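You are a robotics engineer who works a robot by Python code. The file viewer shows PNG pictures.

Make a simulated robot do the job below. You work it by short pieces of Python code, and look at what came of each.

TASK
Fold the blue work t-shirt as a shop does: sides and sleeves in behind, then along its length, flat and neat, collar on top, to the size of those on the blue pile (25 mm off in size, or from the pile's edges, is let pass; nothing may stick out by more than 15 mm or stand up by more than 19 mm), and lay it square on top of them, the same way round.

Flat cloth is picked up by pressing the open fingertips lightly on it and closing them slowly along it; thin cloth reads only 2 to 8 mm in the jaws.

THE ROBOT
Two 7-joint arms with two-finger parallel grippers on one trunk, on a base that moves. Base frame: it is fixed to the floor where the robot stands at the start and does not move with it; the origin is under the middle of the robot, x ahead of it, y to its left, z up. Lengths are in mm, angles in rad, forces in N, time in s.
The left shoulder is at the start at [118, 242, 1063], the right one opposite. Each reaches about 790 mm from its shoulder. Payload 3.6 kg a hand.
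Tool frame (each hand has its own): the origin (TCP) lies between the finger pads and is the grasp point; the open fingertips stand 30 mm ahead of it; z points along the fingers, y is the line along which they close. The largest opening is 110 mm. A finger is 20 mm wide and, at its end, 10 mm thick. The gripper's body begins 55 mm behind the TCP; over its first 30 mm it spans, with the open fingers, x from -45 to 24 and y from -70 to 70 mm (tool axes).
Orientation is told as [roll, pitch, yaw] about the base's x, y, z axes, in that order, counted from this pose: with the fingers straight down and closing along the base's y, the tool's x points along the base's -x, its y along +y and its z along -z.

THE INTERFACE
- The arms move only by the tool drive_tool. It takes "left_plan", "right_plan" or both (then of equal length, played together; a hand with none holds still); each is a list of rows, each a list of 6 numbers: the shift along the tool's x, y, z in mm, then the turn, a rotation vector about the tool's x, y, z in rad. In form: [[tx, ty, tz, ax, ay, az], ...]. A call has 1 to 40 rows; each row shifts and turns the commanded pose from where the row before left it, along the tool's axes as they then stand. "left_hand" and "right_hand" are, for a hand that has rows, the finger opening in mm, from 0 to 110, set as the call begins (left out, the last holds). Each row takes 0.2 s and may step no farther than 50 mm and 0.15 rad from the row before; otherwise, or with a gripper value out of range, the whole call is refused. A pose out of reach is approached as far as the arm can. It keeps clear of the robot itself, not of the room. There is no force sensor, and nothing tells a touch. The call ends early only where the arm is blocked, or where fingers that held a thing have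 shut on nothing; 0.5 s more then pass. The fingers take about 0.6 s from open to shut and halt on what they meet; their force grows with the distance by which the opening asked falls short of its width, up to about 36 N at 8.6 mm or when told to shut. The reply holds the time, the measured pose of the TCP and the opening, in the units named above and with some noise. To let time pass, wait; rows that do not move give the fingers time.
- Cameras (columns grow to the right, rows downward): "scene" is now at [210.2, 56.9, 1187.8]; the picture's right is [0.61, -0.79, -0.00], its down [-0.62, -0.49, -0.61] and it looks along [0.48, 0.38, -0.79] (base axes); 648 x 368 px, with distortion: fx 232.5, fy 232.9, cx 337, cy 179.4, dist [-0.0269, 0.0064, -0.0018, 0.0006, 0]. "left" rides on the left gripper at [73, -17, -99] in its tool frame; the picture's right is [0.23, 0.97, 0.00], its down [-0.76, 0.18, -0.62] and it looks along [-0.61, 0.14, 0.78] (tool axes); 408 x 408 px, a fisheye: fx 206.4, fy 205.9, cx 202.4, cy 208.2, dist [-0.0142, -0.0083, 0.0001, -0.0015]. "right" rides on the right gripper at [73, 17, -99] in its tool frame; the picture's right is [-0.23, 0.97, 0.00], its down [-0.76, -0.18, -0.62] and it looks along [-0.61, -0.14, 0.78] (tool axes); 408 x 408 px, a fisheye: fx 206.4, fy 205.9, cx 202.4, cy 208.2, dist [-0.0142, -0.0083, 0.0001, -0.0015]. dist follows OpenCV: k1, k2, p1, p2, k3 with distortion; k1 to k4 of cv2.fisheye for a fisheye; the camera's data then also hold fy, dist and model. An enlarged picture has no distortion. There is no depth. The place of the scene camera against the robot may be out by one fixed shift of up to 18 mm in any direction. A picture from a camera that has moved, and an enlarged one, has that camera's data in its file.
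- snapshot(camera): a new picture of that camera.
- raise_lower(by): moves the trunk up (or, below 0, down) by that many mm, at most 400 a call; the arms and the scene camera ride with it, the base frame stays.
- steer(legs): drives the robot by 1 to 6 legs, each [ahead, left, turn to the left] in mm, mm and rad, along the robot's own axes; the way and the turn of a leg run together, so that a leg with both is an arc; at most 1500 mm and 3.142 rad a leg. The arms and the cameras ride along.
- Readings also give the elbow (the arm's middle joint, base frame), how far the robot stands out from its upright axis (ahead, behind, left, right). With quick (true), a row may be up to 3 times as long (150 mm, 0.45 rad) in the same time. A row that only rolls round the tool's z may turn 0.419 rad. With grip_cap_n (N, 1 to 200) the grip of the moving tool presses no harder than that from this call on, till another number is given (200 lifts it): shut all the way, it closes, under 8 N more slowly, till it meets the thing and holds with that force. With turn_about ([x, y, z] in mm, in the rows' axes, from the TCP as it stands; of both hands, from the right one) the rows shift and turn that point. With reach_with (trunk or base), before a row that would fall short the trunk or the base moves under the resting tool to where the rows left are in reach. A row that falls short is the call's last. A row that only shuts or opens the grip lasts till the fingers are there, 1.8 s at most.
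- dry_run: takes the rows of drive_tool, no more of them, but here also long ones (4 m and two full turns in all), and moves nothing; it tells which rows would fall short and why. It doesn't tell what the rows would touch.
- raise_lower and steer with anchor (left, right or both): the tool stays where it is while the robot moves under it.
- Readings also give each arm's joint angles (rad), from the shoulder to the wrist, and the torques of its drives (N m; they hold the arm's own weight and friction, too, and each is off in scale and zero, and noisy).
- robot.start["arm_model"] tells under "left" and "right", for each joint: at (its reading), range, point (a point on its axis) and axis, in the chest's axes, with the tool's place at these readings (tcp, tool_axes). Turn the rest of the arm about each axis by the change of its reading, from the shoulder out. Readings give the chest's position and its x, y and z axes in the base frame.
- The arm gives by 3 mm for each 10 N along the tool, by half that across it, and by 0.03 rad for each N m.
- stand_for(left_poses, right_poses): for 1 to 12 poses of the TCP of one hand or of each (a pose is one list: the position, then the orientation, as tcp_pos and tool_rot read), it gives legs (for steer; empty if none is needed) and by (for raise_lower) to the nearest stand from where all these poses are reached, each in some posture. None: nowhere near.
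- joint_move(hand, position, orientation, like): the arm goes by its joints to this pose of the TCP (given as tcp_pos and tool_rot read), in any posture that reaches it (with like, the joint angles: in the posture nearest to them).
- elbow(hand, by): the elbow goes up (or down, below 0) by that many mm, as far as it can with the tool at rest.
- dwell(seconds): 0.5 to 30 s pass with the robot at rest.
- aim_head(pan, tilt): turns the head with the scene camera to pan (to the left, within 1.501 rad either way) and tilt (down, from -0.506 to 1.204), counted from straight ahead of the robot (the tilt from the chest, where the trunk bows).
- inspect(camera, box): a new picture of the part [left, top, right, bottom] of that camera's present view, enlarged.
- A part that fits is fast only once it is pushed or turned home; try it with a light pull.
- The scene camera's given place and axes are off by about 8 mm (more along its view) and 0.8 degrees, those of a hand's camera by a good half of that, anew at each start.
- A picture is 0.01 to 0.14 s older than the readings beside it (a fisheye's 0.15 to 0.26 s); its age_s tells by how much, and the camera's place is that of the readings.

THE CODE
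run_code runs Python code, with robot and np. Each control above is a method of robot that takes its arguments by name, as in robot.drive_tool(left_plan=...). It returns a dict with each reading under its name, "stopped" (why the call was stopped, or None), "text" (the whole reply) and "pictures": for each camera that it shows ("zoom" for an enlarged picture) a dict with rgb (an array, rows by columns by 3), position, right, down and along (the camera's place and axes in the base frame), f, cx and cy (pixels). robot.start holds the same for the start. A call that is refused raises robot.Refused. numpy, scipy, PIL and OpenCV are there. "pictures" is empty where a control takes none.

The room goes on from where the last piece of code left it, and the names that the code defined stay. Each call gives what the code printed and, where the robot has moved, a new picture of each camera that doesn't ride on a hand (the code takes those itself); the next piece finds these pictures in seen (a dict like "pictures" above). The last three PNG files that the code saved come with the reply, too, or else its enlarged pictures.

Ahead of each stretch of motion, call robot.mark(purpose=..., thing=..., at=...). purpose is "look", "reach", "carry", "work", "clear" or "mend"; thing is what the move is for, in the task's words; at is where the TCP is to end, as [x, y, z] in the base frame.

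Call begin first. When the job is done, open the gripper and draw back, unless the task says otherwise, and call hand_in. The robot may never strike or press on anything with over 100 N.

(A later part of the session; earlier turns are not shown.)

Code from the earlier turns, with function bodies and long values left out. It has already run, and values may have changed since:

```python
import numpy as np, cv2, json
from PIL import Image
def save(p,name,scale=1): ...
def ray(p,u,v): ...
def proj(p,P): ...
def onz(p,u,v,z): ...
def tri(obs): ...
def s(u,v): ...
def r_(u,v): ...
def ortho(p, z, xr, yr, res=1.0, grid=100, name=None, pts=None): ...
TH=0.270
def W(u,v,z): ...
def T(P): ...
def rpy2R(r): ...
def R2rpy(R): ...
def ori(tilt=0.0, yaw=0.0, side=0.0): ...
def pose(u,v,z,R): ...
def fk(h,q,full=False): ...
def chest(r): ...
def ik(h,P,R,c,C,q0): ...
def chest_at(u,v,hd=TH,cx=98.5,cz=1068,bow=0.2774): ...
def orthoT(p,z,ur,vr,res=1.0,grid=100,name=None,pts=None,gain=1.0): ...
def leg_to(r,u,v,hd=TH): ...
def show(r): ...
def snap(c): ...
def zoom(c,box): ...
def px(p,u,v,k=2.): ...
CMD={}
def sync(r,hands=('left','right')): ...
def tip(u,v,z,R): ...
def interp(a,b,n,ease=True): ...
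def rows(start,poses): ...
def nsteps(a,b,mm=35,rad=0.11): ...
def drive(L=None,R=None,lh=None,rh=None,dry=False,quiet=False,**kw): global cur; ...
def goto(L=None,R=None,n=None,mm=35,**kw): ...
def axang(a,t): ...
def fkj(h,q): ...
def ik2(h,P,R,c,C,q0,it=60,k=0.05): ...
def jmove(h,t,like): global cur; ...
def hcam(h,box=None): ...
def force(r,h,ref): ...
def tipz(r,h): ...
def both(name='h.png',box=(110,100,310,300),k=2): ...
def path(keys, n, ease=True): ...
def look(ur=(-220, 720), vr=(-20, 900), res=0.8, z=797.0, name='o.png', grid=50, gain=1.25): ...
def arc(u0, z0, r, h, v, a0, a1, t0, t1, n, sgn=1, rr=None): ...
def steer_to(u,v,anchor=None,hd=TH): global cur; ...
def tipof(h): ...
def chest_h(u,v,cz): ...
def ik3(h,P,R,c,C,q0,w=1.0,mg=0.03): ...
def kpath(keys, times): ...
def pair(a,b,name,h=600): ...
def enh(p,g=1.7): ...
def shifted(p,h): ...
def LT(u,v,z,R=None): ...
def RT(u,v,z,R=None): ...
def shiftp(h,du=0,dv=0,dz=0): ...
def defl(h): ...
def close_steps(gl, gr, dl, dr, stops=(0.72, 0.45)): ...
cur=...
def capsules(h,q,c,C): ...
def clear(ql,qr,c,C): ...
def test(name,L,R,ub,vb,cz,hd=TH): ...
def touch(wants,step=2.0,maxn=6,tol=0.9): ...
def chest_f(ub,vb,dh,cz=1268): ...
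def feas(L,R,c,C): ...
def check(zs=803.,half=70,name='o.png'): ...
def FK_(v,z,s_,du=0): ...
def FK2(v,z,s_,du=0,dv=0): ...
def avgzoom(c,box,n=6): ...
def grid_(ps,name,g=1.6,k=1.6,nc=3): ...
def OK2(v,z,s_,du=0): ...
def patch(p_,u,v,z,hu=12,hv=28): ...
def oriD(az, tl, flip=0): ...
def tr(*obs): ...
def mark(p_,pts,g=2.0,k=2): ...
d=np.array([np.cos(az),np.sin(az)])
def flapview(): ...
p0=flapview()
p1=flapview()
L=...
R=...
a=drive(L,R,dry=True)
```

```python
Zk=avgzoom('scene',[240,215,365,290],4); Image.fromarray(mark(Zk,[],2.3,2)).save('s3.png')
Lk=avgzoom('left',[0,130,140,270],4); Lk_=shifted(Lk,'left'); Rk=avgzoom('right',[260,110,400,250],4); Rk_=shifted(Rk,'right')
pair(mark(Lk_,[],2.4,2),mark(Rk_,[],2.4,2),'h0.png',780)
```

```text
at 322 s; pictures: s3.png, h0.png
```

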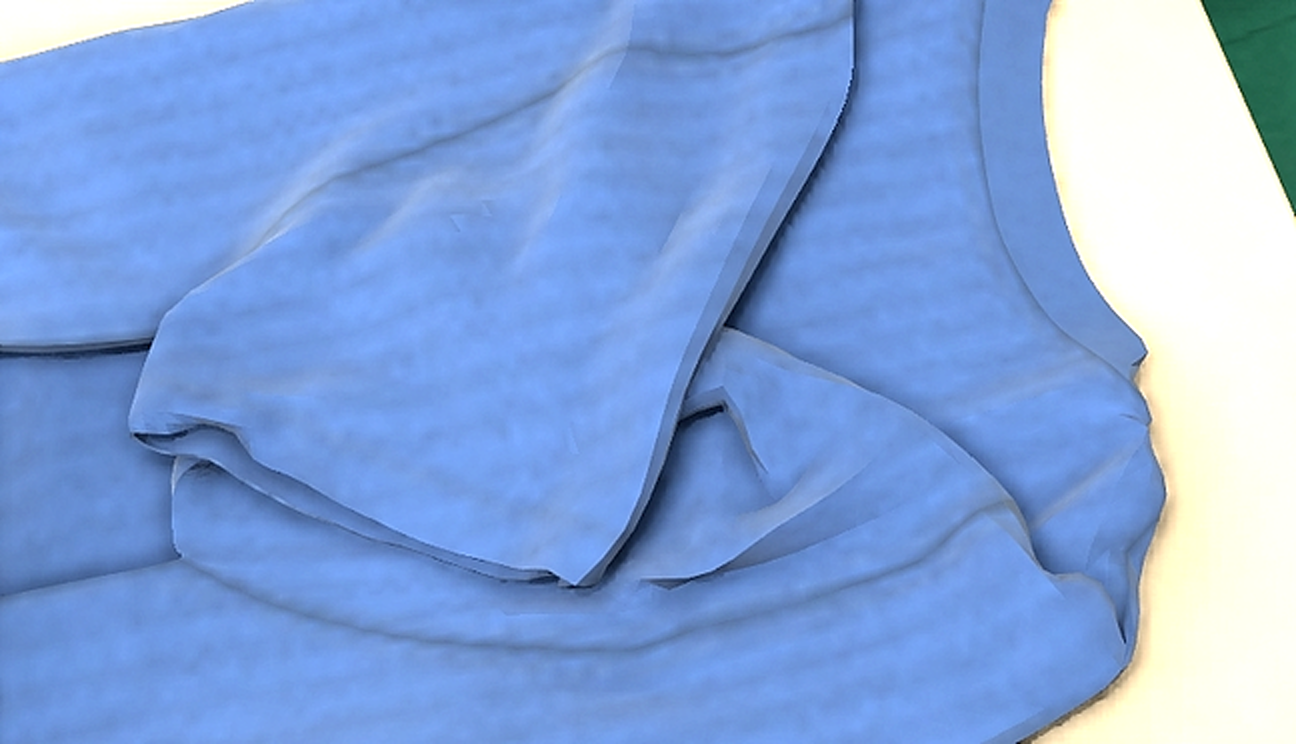

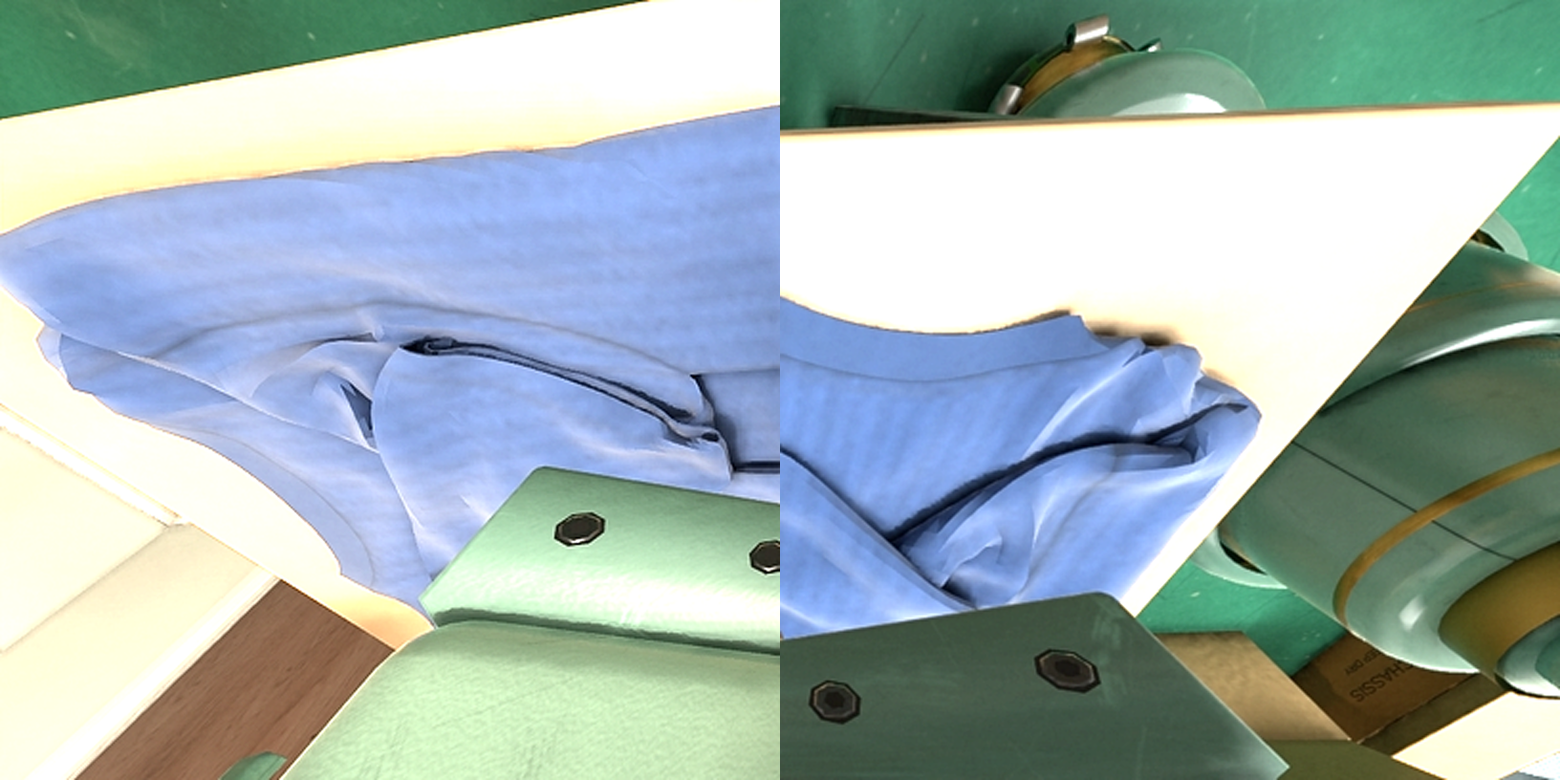

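```python
k2=780/408
for nm,s_,l_ in (('far C1',(577,584),(402,348)),('far C2',(133,433),(718,436)),('near underarm',(180,557),(692,376)),('far underarm',(160,325),(730,478)),('lobe kink',(722,405),(345,378)),('near rib',(1143,355),(76,390)),('armhole/near',(560,650),(470,311)),('far rib',(1045,8),(342,575))):
    print(nm,tr((Zk,s_[0]/2,s_[1]/2),(Lk_,l_[0]/k2,l_[1]/k2)))
for nm,s_,l_ in (('near rib',(1143,355),(1078,316)),('seam bump1',(1150,420),(1143,340)),('seam bump2',(1166,490),(1197,350)),('corner',(1126,640),(1247,408)),('flap edge',(1040,570),(1190,440)),('cross',(725,325),(888,541))):
    print(nm,tr((Zk,s_[0]/2,s_[1]/2),(Rk_,(l_[0]-780)/k2,l_[1]/k2)))
```

```text
far C1 (array([104., 211., 816.]), np.float64(0.4))
far C2 (array([176., 315., 817.]), np.float64(1.1))
near underarm (array([148., 310., 801.]), np.float64(0.3))
far underarm (array([207., 308., 813.]), np.float64(0.7))
lobe kink (array([129., 166., 809.]), np.float64(12.5))
near rib (array([113.,  52., 804.]), np.float64(10.7))
armhole/near (array([103., 220., 784.]), np.float64(1.6))
far rib (array([246.,  41., 794.]), np.float64(1.0))
near rib (array([128.,  51., 799.]), np.float64(1.1))
seam bump1 (array([106.,  57., 807.]), np.float64(1.1))
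seam bump2 (array([ 87.,  60., 808.]), np.float64(1.4))
corner (array([ 54.,  83., 808.]), np.float64(1.6))
flap edge (array([ 74.,  96., 814.]), np.float64(1.3))
cross (array([168., 160., 805.]), np.float64(1.1))
at 322 s; pictures: none, as the robot has not moved
```

```python
def HK(v,z,s_,dv=0): return LT(94,v+2+dv,z,ori(0,0,s_)),RT(282,v-2-dv,z,ori(0,0,s_))
print([(vb,feas(*HK(695,803,0),*chest_f(-258,vb,0.285)),feas(*HK(540,1020,-0.2),*chest_f(-258,vb,0.285))) for vb in (600,620,640,660)])
robot.mark(purpose='reach',thing='blue work t-shirt: hem corners',at=list(tip(*HK(695,803,0)[0])[0]))
steer_to(-258,635,hd=TH+0.285)
Z=look(ur=(0,380),vr=(20,800),res=0.55,z=804.,grid=20,gain=1.7)
```

```text
[(600, True, True), (620, True, True), (640, True, True), (660, True, True)]
t 325.3 stop None base [-263.1  634.8] 0.286 chest [-233.3  644.8 1269.1] bow 0.084
  left tcp [ -96.2 1009.7  932.6] tip [ -96.9 1012.6  902.7] rot [0.1   0.002 0.215] gap 17.6 q [ 0.78  1.32 -1.27  2.44  1.51 -1.77  1.62] tq [4.4, 6.71, 6.16, 2.51, 0.0, 0.02, -0.06]
  right tcp [260.  792.6 928.2] tip [262.1 794.7 898.4] rot [-1.010e-01 -2.000e-03  2.357e+00] gap 15.8 q [ 1.53  0.01 -1.92  1.01  1.97 -1.32 -0.68] tq [19.93, -0.81, 4.48, -0.36, -0.13, 0.04, 0.08]
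at 325 s; pictures: scene, o.png
```

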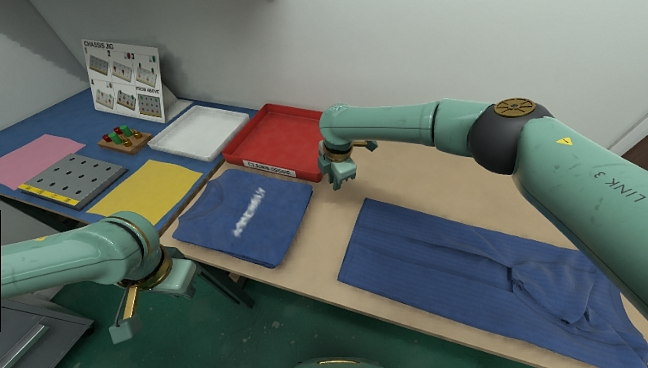

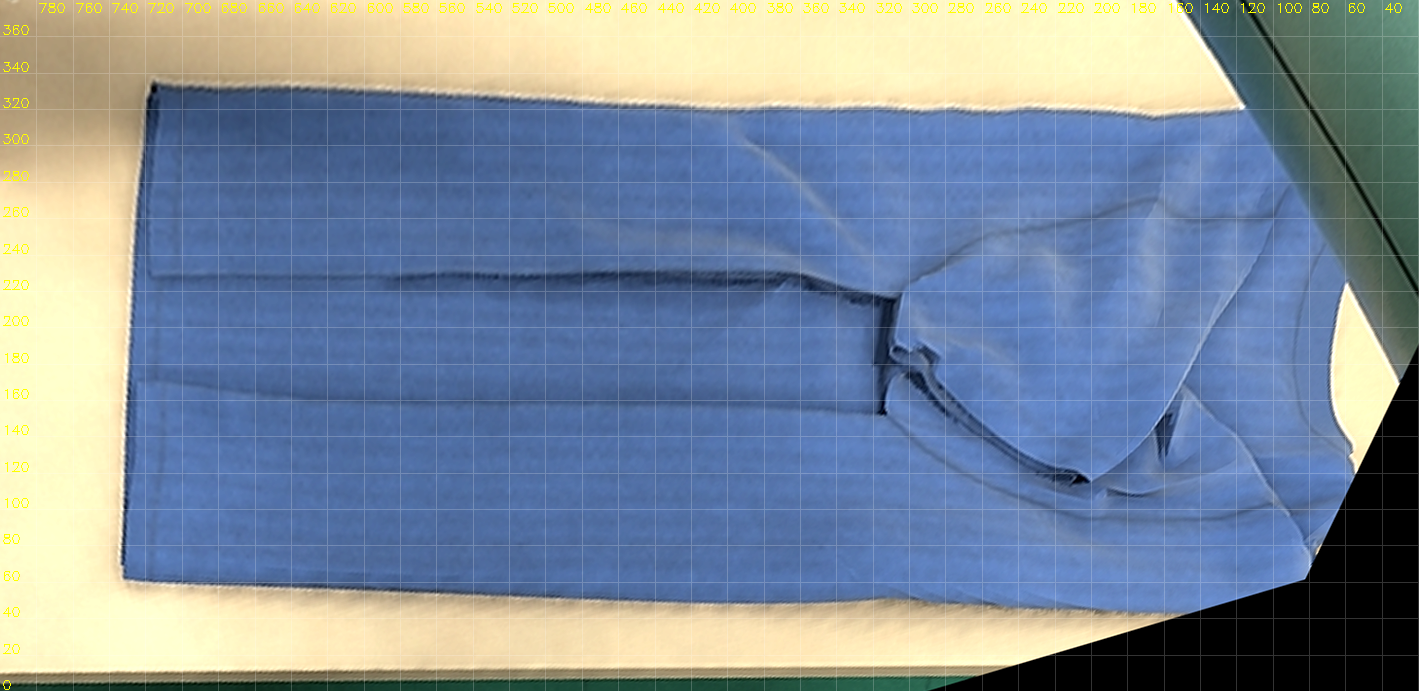

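```python
Zp=look(ur=(0,380),vr=(840,1290),res=0.45,z=822.,grid=20,gain=1.6,name='p.png')
Zp=avgzoom('scene',[160,155,330,280],4); Image.fromarray(mark(Zp,[],1.9,2)).save('s3.png')
yaw=0.05
def HK(v,z,s_,yaw=0.): return LT(103,v+6,z,ori(0,yaw,s_)),RT(288,v-6,z,ori(0,yaw,s_))
h1=HK(696,835,0,yaw)
L=kpath([tipof('left'),LT(30,820,900,ori(0.03,0.1,0)),LT(100,708,875,ori(0,yaw,0)),h1[0]],[0,7,14,17])
R=kpath([tipof('right'),RT(288,760,900,ori(0,1.35,0)),RT(288,700,875,ori(0,0.4,0)),h1[1]],[0,7,14,17])
rr=np.array(rows(CMD['right'],R)); print(np.linalg.norm(rr[:,:3],axis=1).max(),np.linalg.norm(rr[:,3:],axis=1).max())
a=drive(L,R,dry=True)
```

```text
16.413225438201856 0.14450288824466706
every row is in reach
at 325 s; pictures: scene, p.png, s3.png
```

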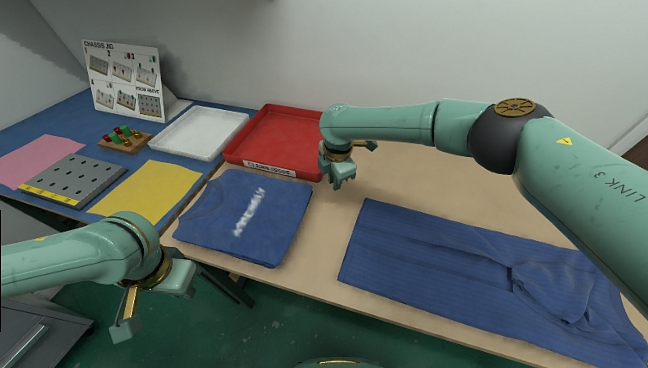

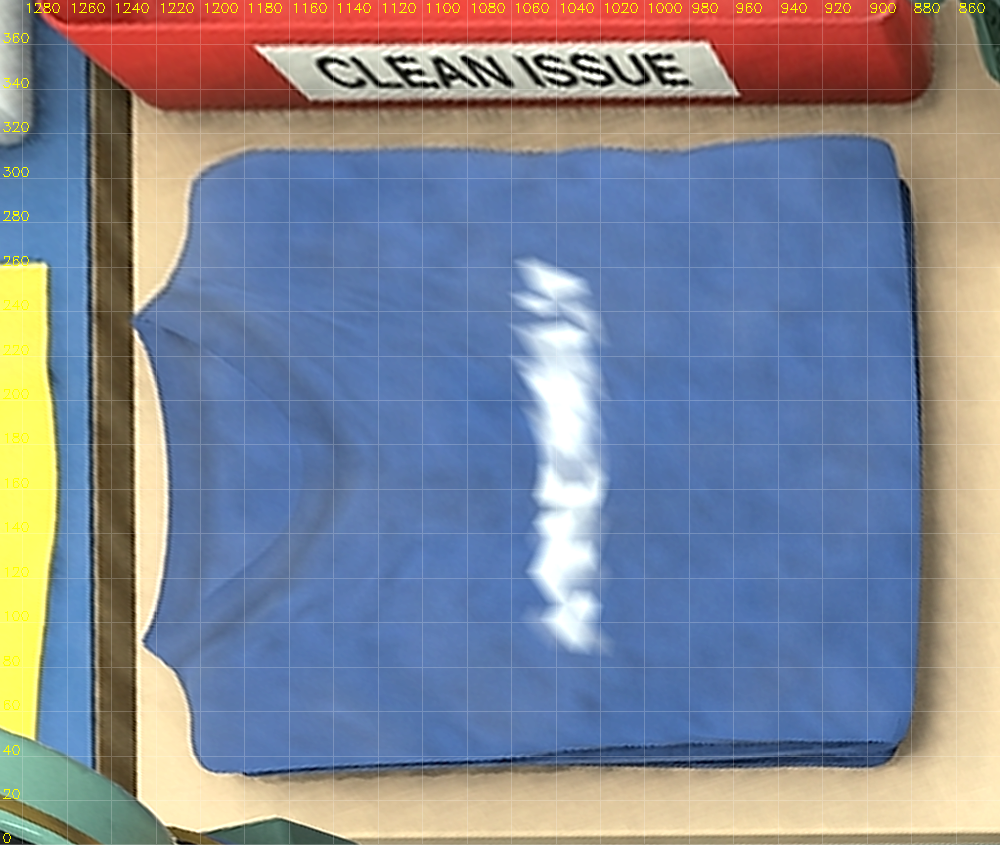

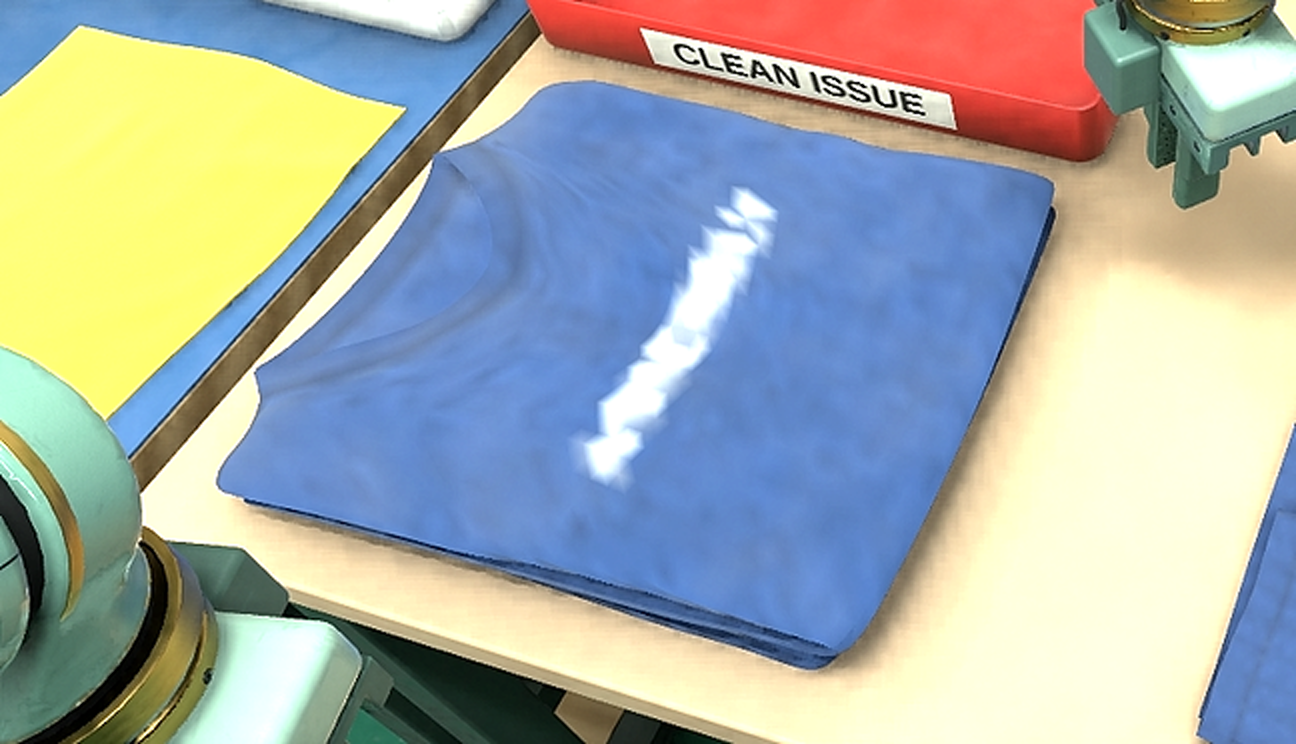

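```python
drive(L,R,lh=36,rh=36)
check(804,60); both('h0.png')
```

```text
t 329.1 stop None base [-263.1  634.8] 0.286 chest [-233.1  643.8 1268.7] bow 0.085
  left tcp [ 91.5 706.4 868.1] tip [ 91.5 706.5 838.1] rot [0.004 0.    0.046] gap 35.5 q [ 0.94  0.11 -1.43  1.59  1.51 -1.98  1.81] tq [8.47, -4.08, 7.35, 3.86, -0.04, 0.11, -0.01]
  right tcp [266.1 684.5 863. ] tip [266.1 684.7 833. ] rot [0.005 0.002 0.05 ] gap 35.8 q [ 1.55  0.19 -2.19  1.15  2.05 -1.1   1.47] tq [18.92, 0.83, 4.2, -1.22, -0.15, 0.12, 0.04]
at 329 s; pictures: scene, o.png, h0.png
```

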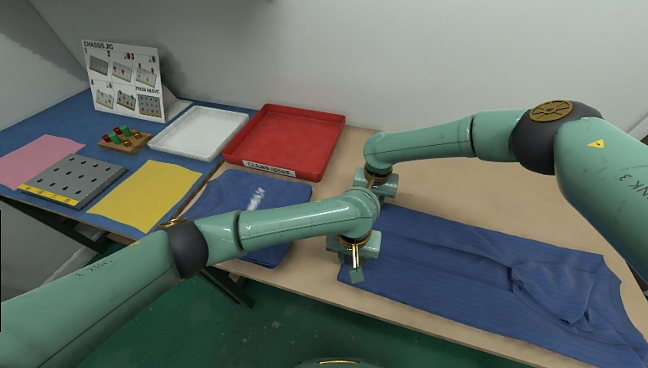

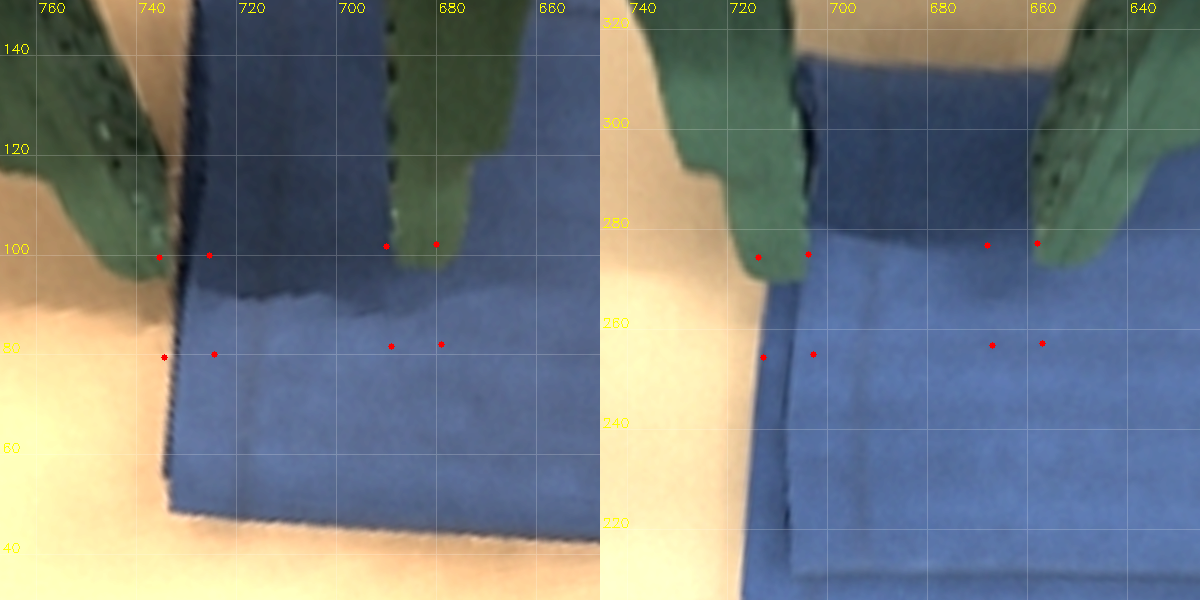

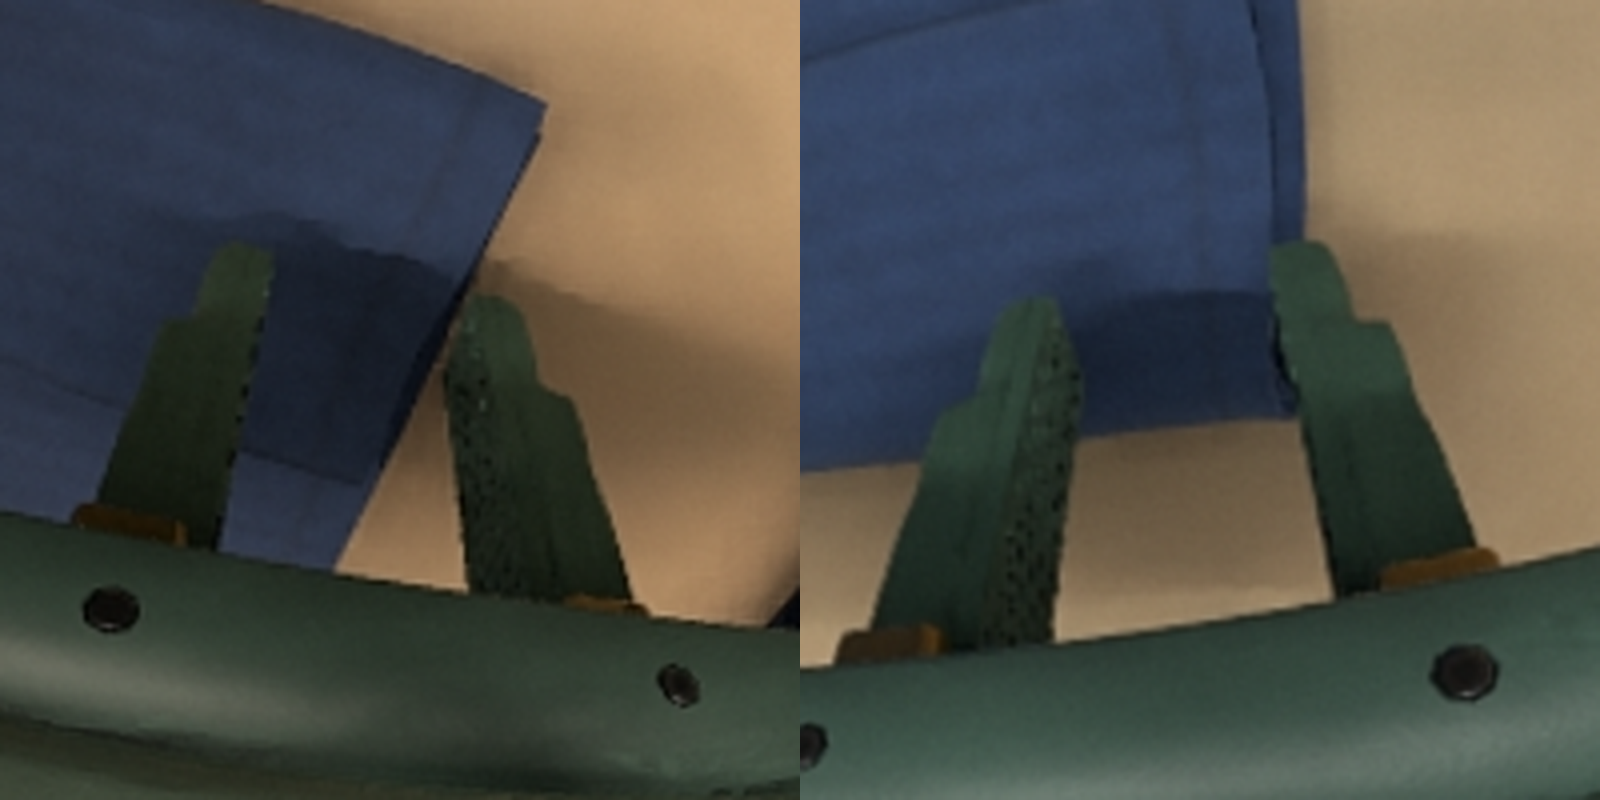

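```python
Rh=ori(0,0.05,0)
L=kpath([tipof('left'),LT(103,698,812,Rh),LT(103,698,800.5,Rh)],[0,2,4]); R=kpath([tipof('right'),RT(288,683,812,Rh),RT(288,683,800.5,Rh)],[0,2,4])
drive(L,R,quiet=True); print(defl('left'),defl('right'))
touch({'left':3.0,'right':3.0},tol=0.7)
close_steps(36,36,(0.05,-1),(0.05,-1))
both('h1.png')
```

```text
1.8000000000000682 1.5000000000001137
{'left': (801.8, 2.5), 'right': (801.7, 2.7)} 1
0.72 25.9 25.9 2.3 2.9
0.45 16.3 16.3 2.3 2.9
0 3.8 4.2 2.4 2.8
at 333 s; pictures: scene, h0.png, h1.png
```

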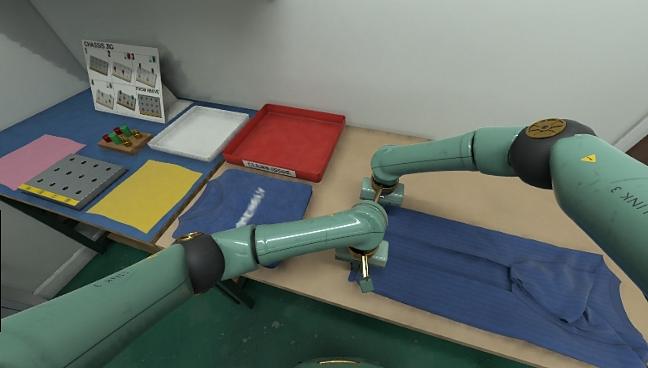

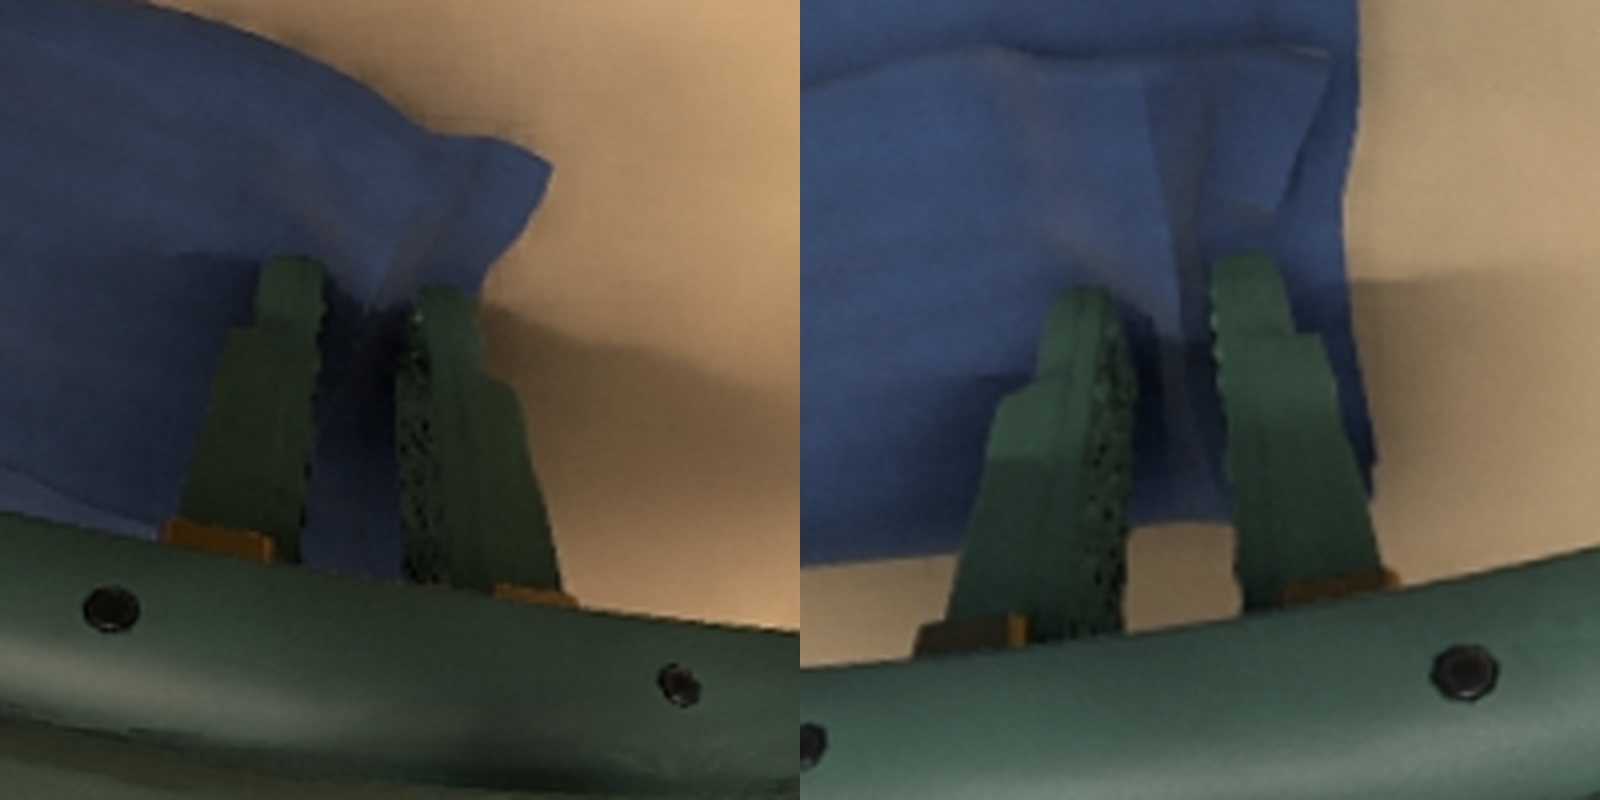

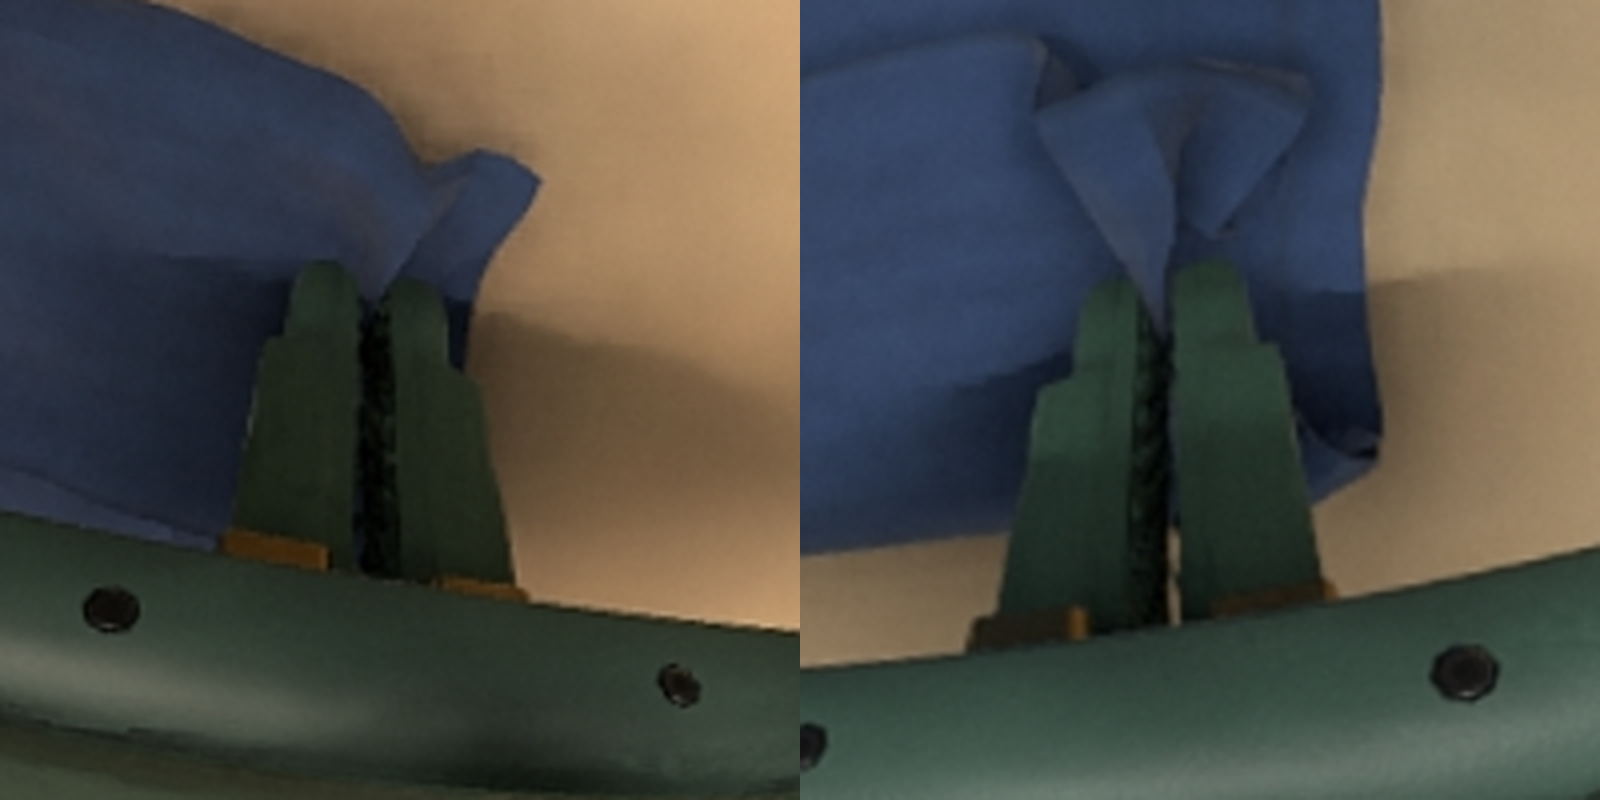

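```python
robot.mark(purpose='mend',thing='blue work t-shirt: hem corners, to take all plies',at=list(tip(*LT(103,688,800,Rh))[0]))
# reverse of the pinch: the outer fingers slide back out to the edge
for g_,s_ in ((18,7),(36,9)):
    drive([shiftp('left',du=-0.05*s_,dv=s_)],[shiftp('right',du=-0.05*s_,dv=s_)],lh=g_,rh=g_,quiet=True)
a=np.hstack([mark(hcam(h,[125,95,285,255]),[],1.8,1.6) for h in('left','right')])
L=kpath([tipof('left'),LT(103,693,812,Rh),LT(103,687,812,Rh)],[0,1,3]); R=kpath([tipof('right'),RT(288,678,812,Rh),RT(288,672,812,Rh)],[0,1,3])
drive(L[:1],R[:1],quiet=True); drive(L[1:],R[1:],lh=58,rh=58,quiet=True)
Image.fromarray(a).save('h0.png'); check(804,60)
```

```text
at 337 s; pictures: scene, h0.png, o.png
```

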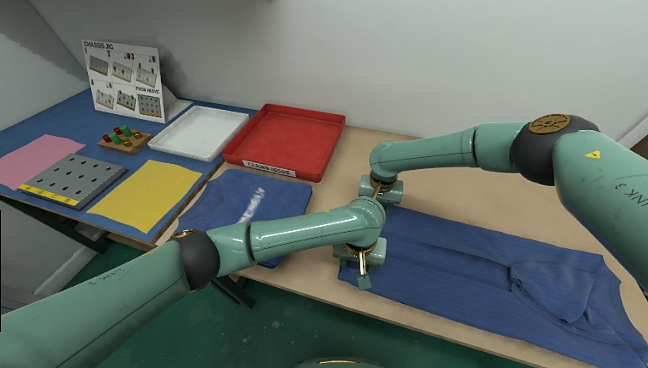

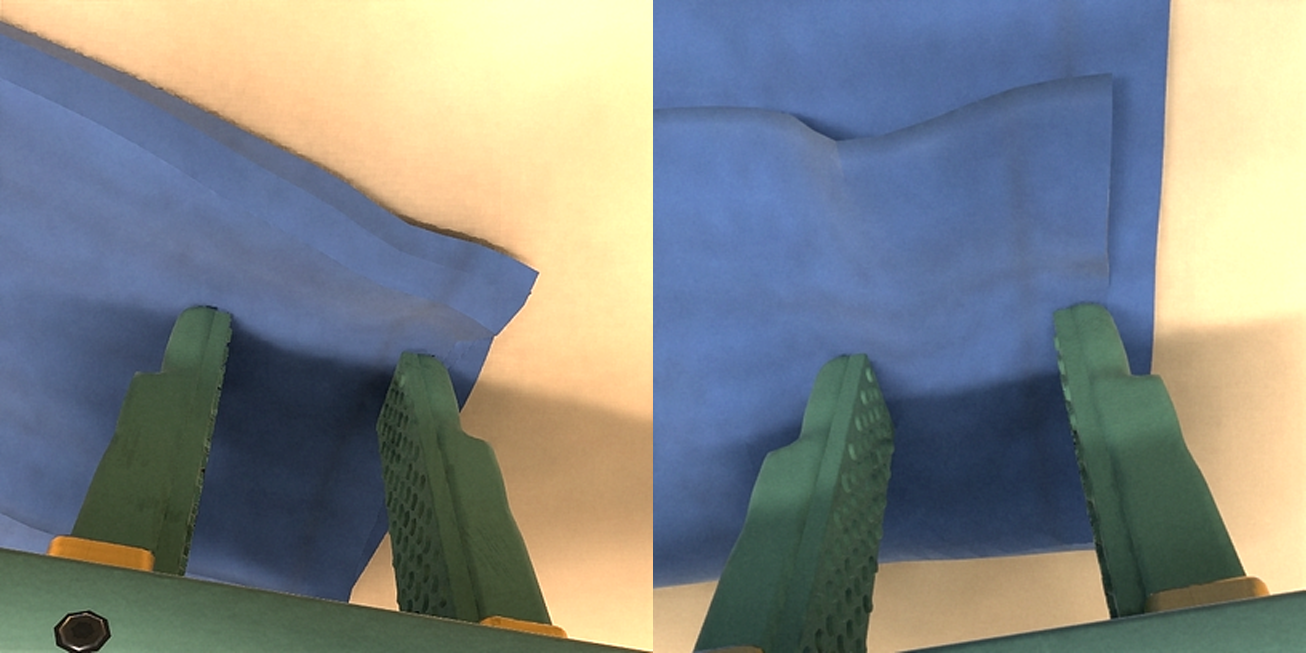

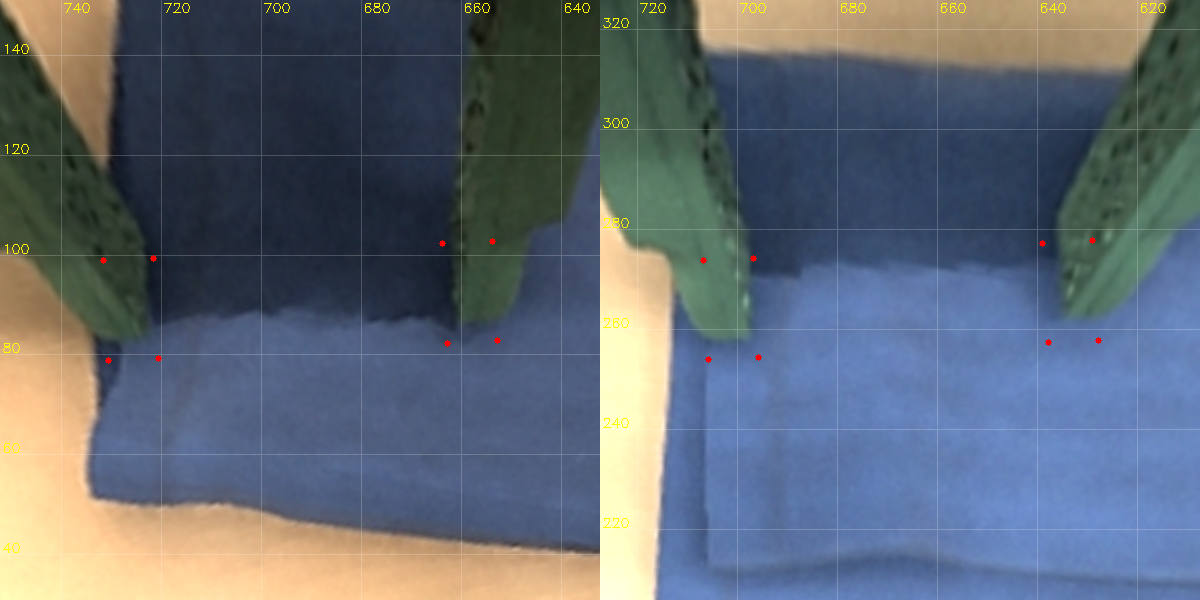

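```python
def pinch_poses(cL,cR,g0,g,z,side,yaw=0.05,sgn=-1):
    # inner finger (toward sgn*v) stays still
    s_=sgn*(g0-max(g,7))/2
    return [tip(*f(c[0]-yaw*s_,c[1]+s_,zz,ori(0,yaw,side))) for f,c,zz in((LT,cL,z[0]),(RT,cR,z[1]))]
cL=(102.7,693.5); cR=(287.6,681)
l,r=pinch_poses(cL,cR,58,58,(810,810),-0.03); l2,r2=pinch_poses(cL,cR,58,58,(794,794),-0.03)
drive([l]+interp(l,l2,3),[r]+interp(r,r2,3),quiet=True); print(defl('left'),defl('right'))
for g_,sd in ((48,-0.035),(37,-0.045),(26,-0.06)):
    l,r=pinch_poses(cL,cR,58,g_,(794,794),sd); drive([l],[r],lh=g_,rh=g_,quiet=True); print(g_,cur['left_finger_gap'],cur['right_finger_gap'],round(defl('left'),1),round(defl('right'),1))
Image.fromarray(np.hstack([mark(hcam(h,[125,95,285,255]),[],1.8,1.8) for h in('left','right')])).save('h0.png')
```

```text
OFF left [ 1.3 -1.4  7.4]
  OFF right [ 0.4 -0.1  6.7]
7.4134989875303745 6.713498987530443
  OFF left [1.  0.4 7.2]
  OFF right [-0.4  2.5  6.8]
48 48.3 48.0 7.2 6.8
  OFF left [1.2 0.  7.1]
  OFF right [-0.4  2.4  6.9]
37 35.8 35.5 7.1 6.9
  OFF left [1.  0.2 7.4]
  OFF right [-0.6  2.2  7.3]
26 26.2 26.1 7.4 7.3
at 342 s; pictures: scene, h0.png
```

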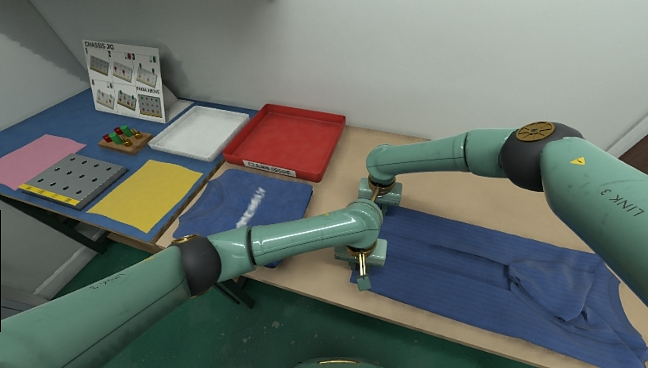

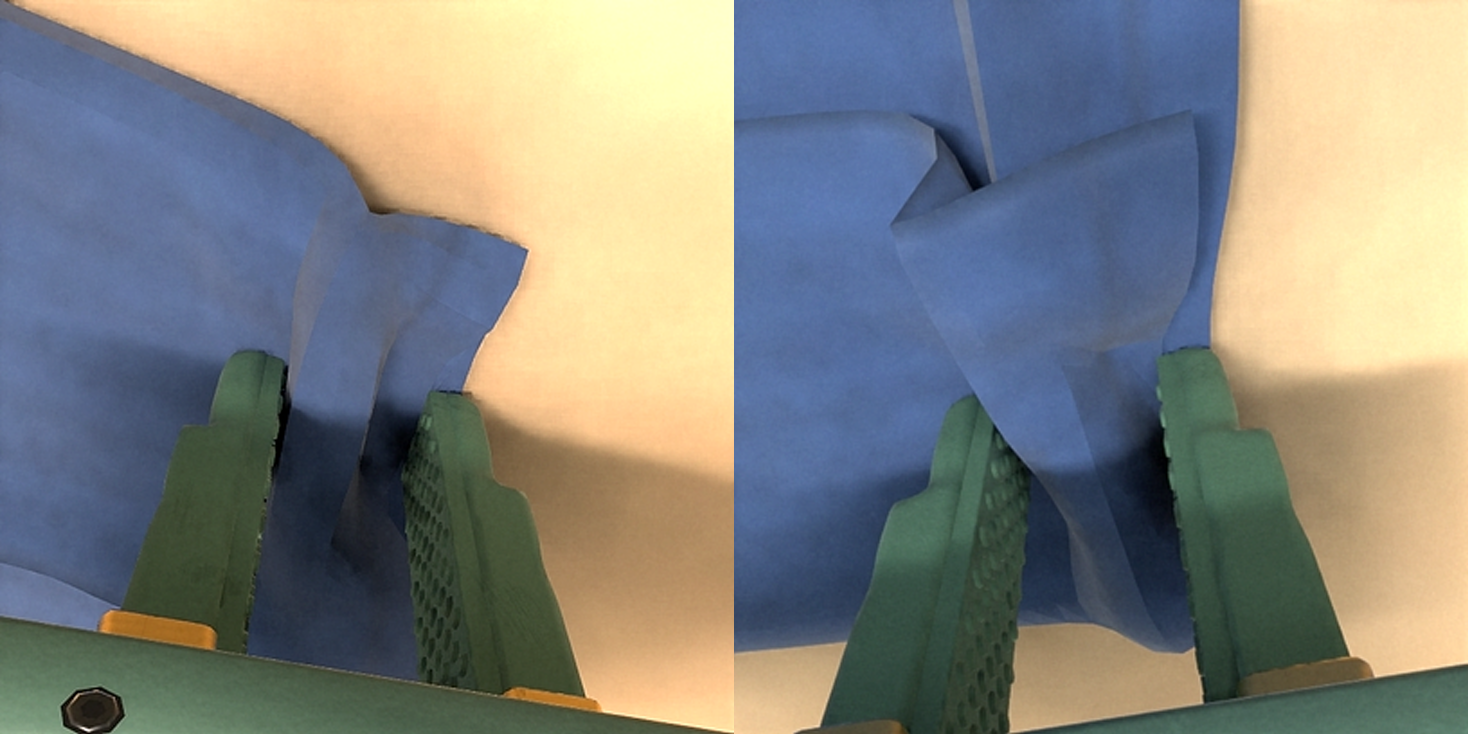

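```python
l,r=pinch_poses(cL,cR,58,15,(796.5,796.5),-0.07); drive([l],[r],lh=15,rh=15,quiet=True)
l,r=pinch_poses(cL,cR,58,0,(798,798),-0.07); drive([l]*2,[r]*2,lh=0,rh=0)
Image.fromarray(np.hstack([mark(hcam(h,[125,95,285,255]),[],1.8,1.8) for h in('left','right')])).save('h0.png')
Z=look(ur=(0,380),vr=(20,800),res=0.55,z=804.,grid=20,gain=1.7)
```

```text
OFF left [ 1.5 -1.2  4.6]
  OFF right [0.3 0.7 4.7]
t 343.3 stop None base [-263.1  634.8] 0.286 chest [-234.   644.3 1268.9] bow 0.084
  left tcp [ 93.  674.6 833.3] tip [ 93.2 672.6 803.4] rot [-0.068 -0.002  0.051] gap 8.2 q [ 0.84  0.04 -1.4   1.45  1.36 -1.83  1.68] tq [6.5, -5.1, 4.4, 2.68, 0.03, 0.26, -0.07]
  right tcp [266.7 653.6 829.3] tip [266.8 651.6 799.4] rot [-0.068  0.     0.053] gap 8.6 q [ 1.47  0.2  -2.2   1.1   1.99 -1.13  1.46] tq [15.54, 0.58, 2.22, -1.16, -0.22, -0.15, 0.1]
at 343 s; pictures: scene, h0.png, o.png
```

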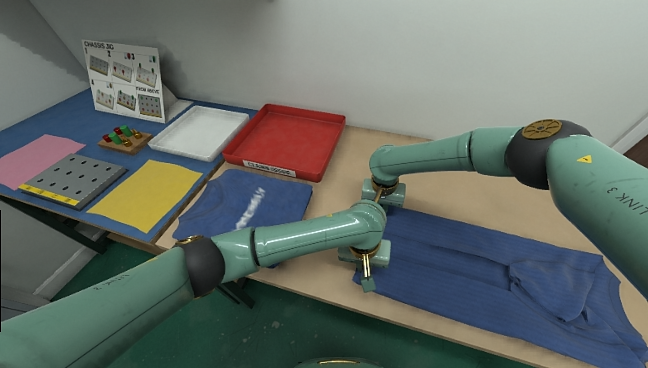

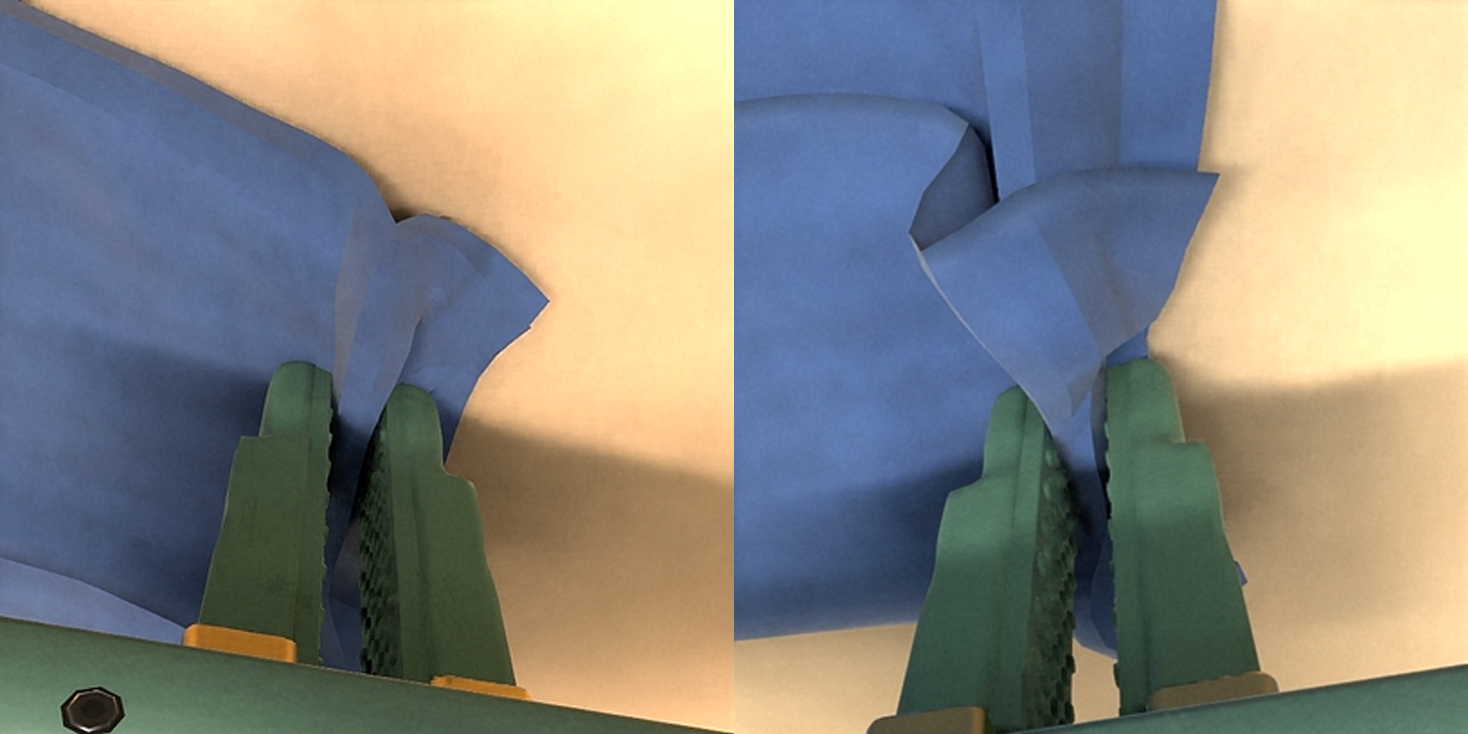

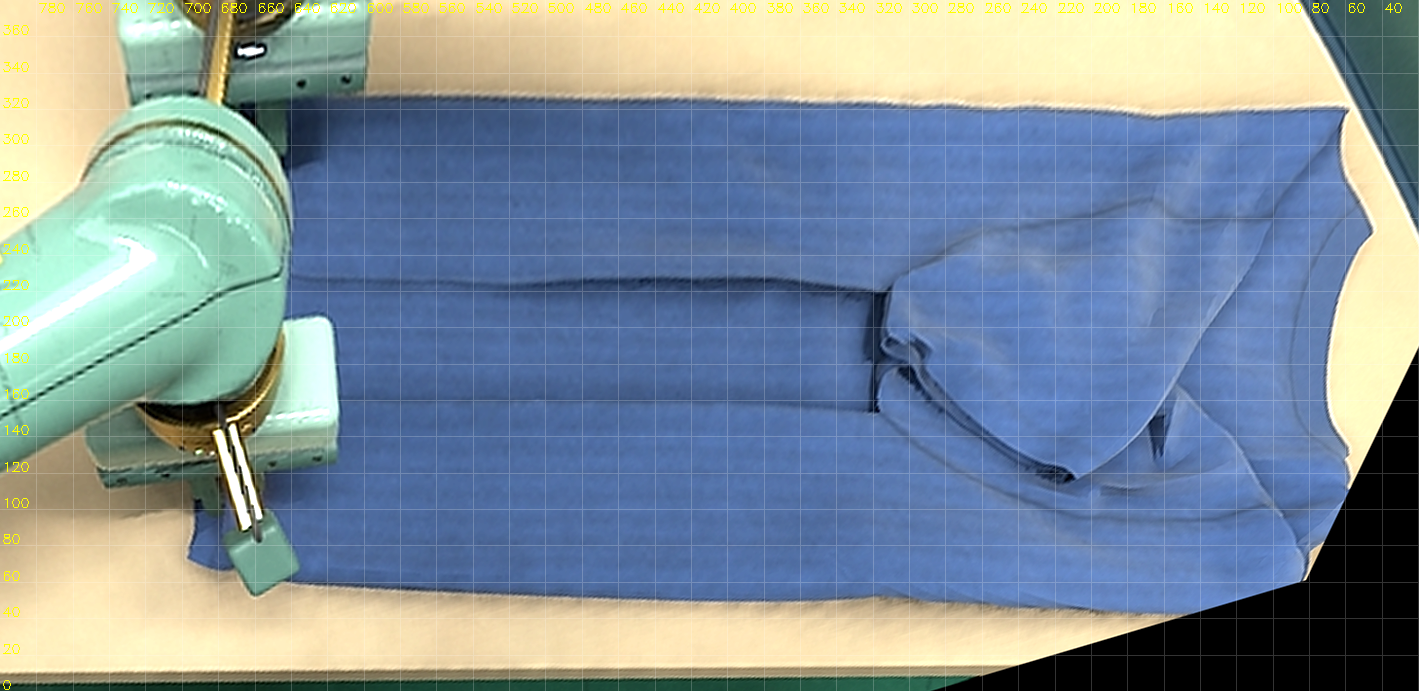

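```python
def HK(v,z,s_,uL=90,uR=276,dv=0): return LT(uL,v+dv,z,ori(0,0,s_)),RT(uR,v-dv,z,ori(0,0,s_))
robot.mark(purpose='work',thing='blue work t-shirt: fold the hem over to the shoulders',at=list(tip(*HK(148,830,0.7)[0])[0]))
ks=[HK(640,870,-0.08,98,283,5),HK(560,988,-0.1,92,277,3)]
L=kpath([tipof('left')]+[k[0] for k in ks],[0,3,8]); R=kpath([tipof('right')]+[k[1] for k in ks],[0,3,8])
a=drive(L,R,dry=True)
if 'every row' in a['text']:
    drive(L,R)
    save(zoom('scene',[300,130,600,368]),'s.png',2)
    pair(enh(hcam('left'),1.6),enh(hcam('right'),1.5),'h0.png',750)
```

```text
every row is in reach
t 346.1 stop None base [-263.1  634.8] 0.286 chest [-232.7  643.4 1268.7] bow 0.085
  left tcp [  80.3  569.7 1020.9] tip [ 80.3 566.7 991.1] rot [-0.101 -0.002 -0.001] gap 8.0 q [ 1.21 -0.24 -1.37  1.56  1.89 -2.17  2.16] tq [8.45, -5.59, 8.14, 2.56, 0.1, 0.16, -0.04]
  right tcp [ 255.3  552.6 1016. ] tip [255.2 549.7 986.1] rot [-0.099  0.003 -0.003] gap 8.3 q [ 1.96  0.63 -2.2   1.73  2.14 -1.41  1.68] tq [17.37, -0.84, 5.23, -1.15, -0.19, 0.02, 0.1]
at 346 s; pictures: scene, s.png, h0.png
```

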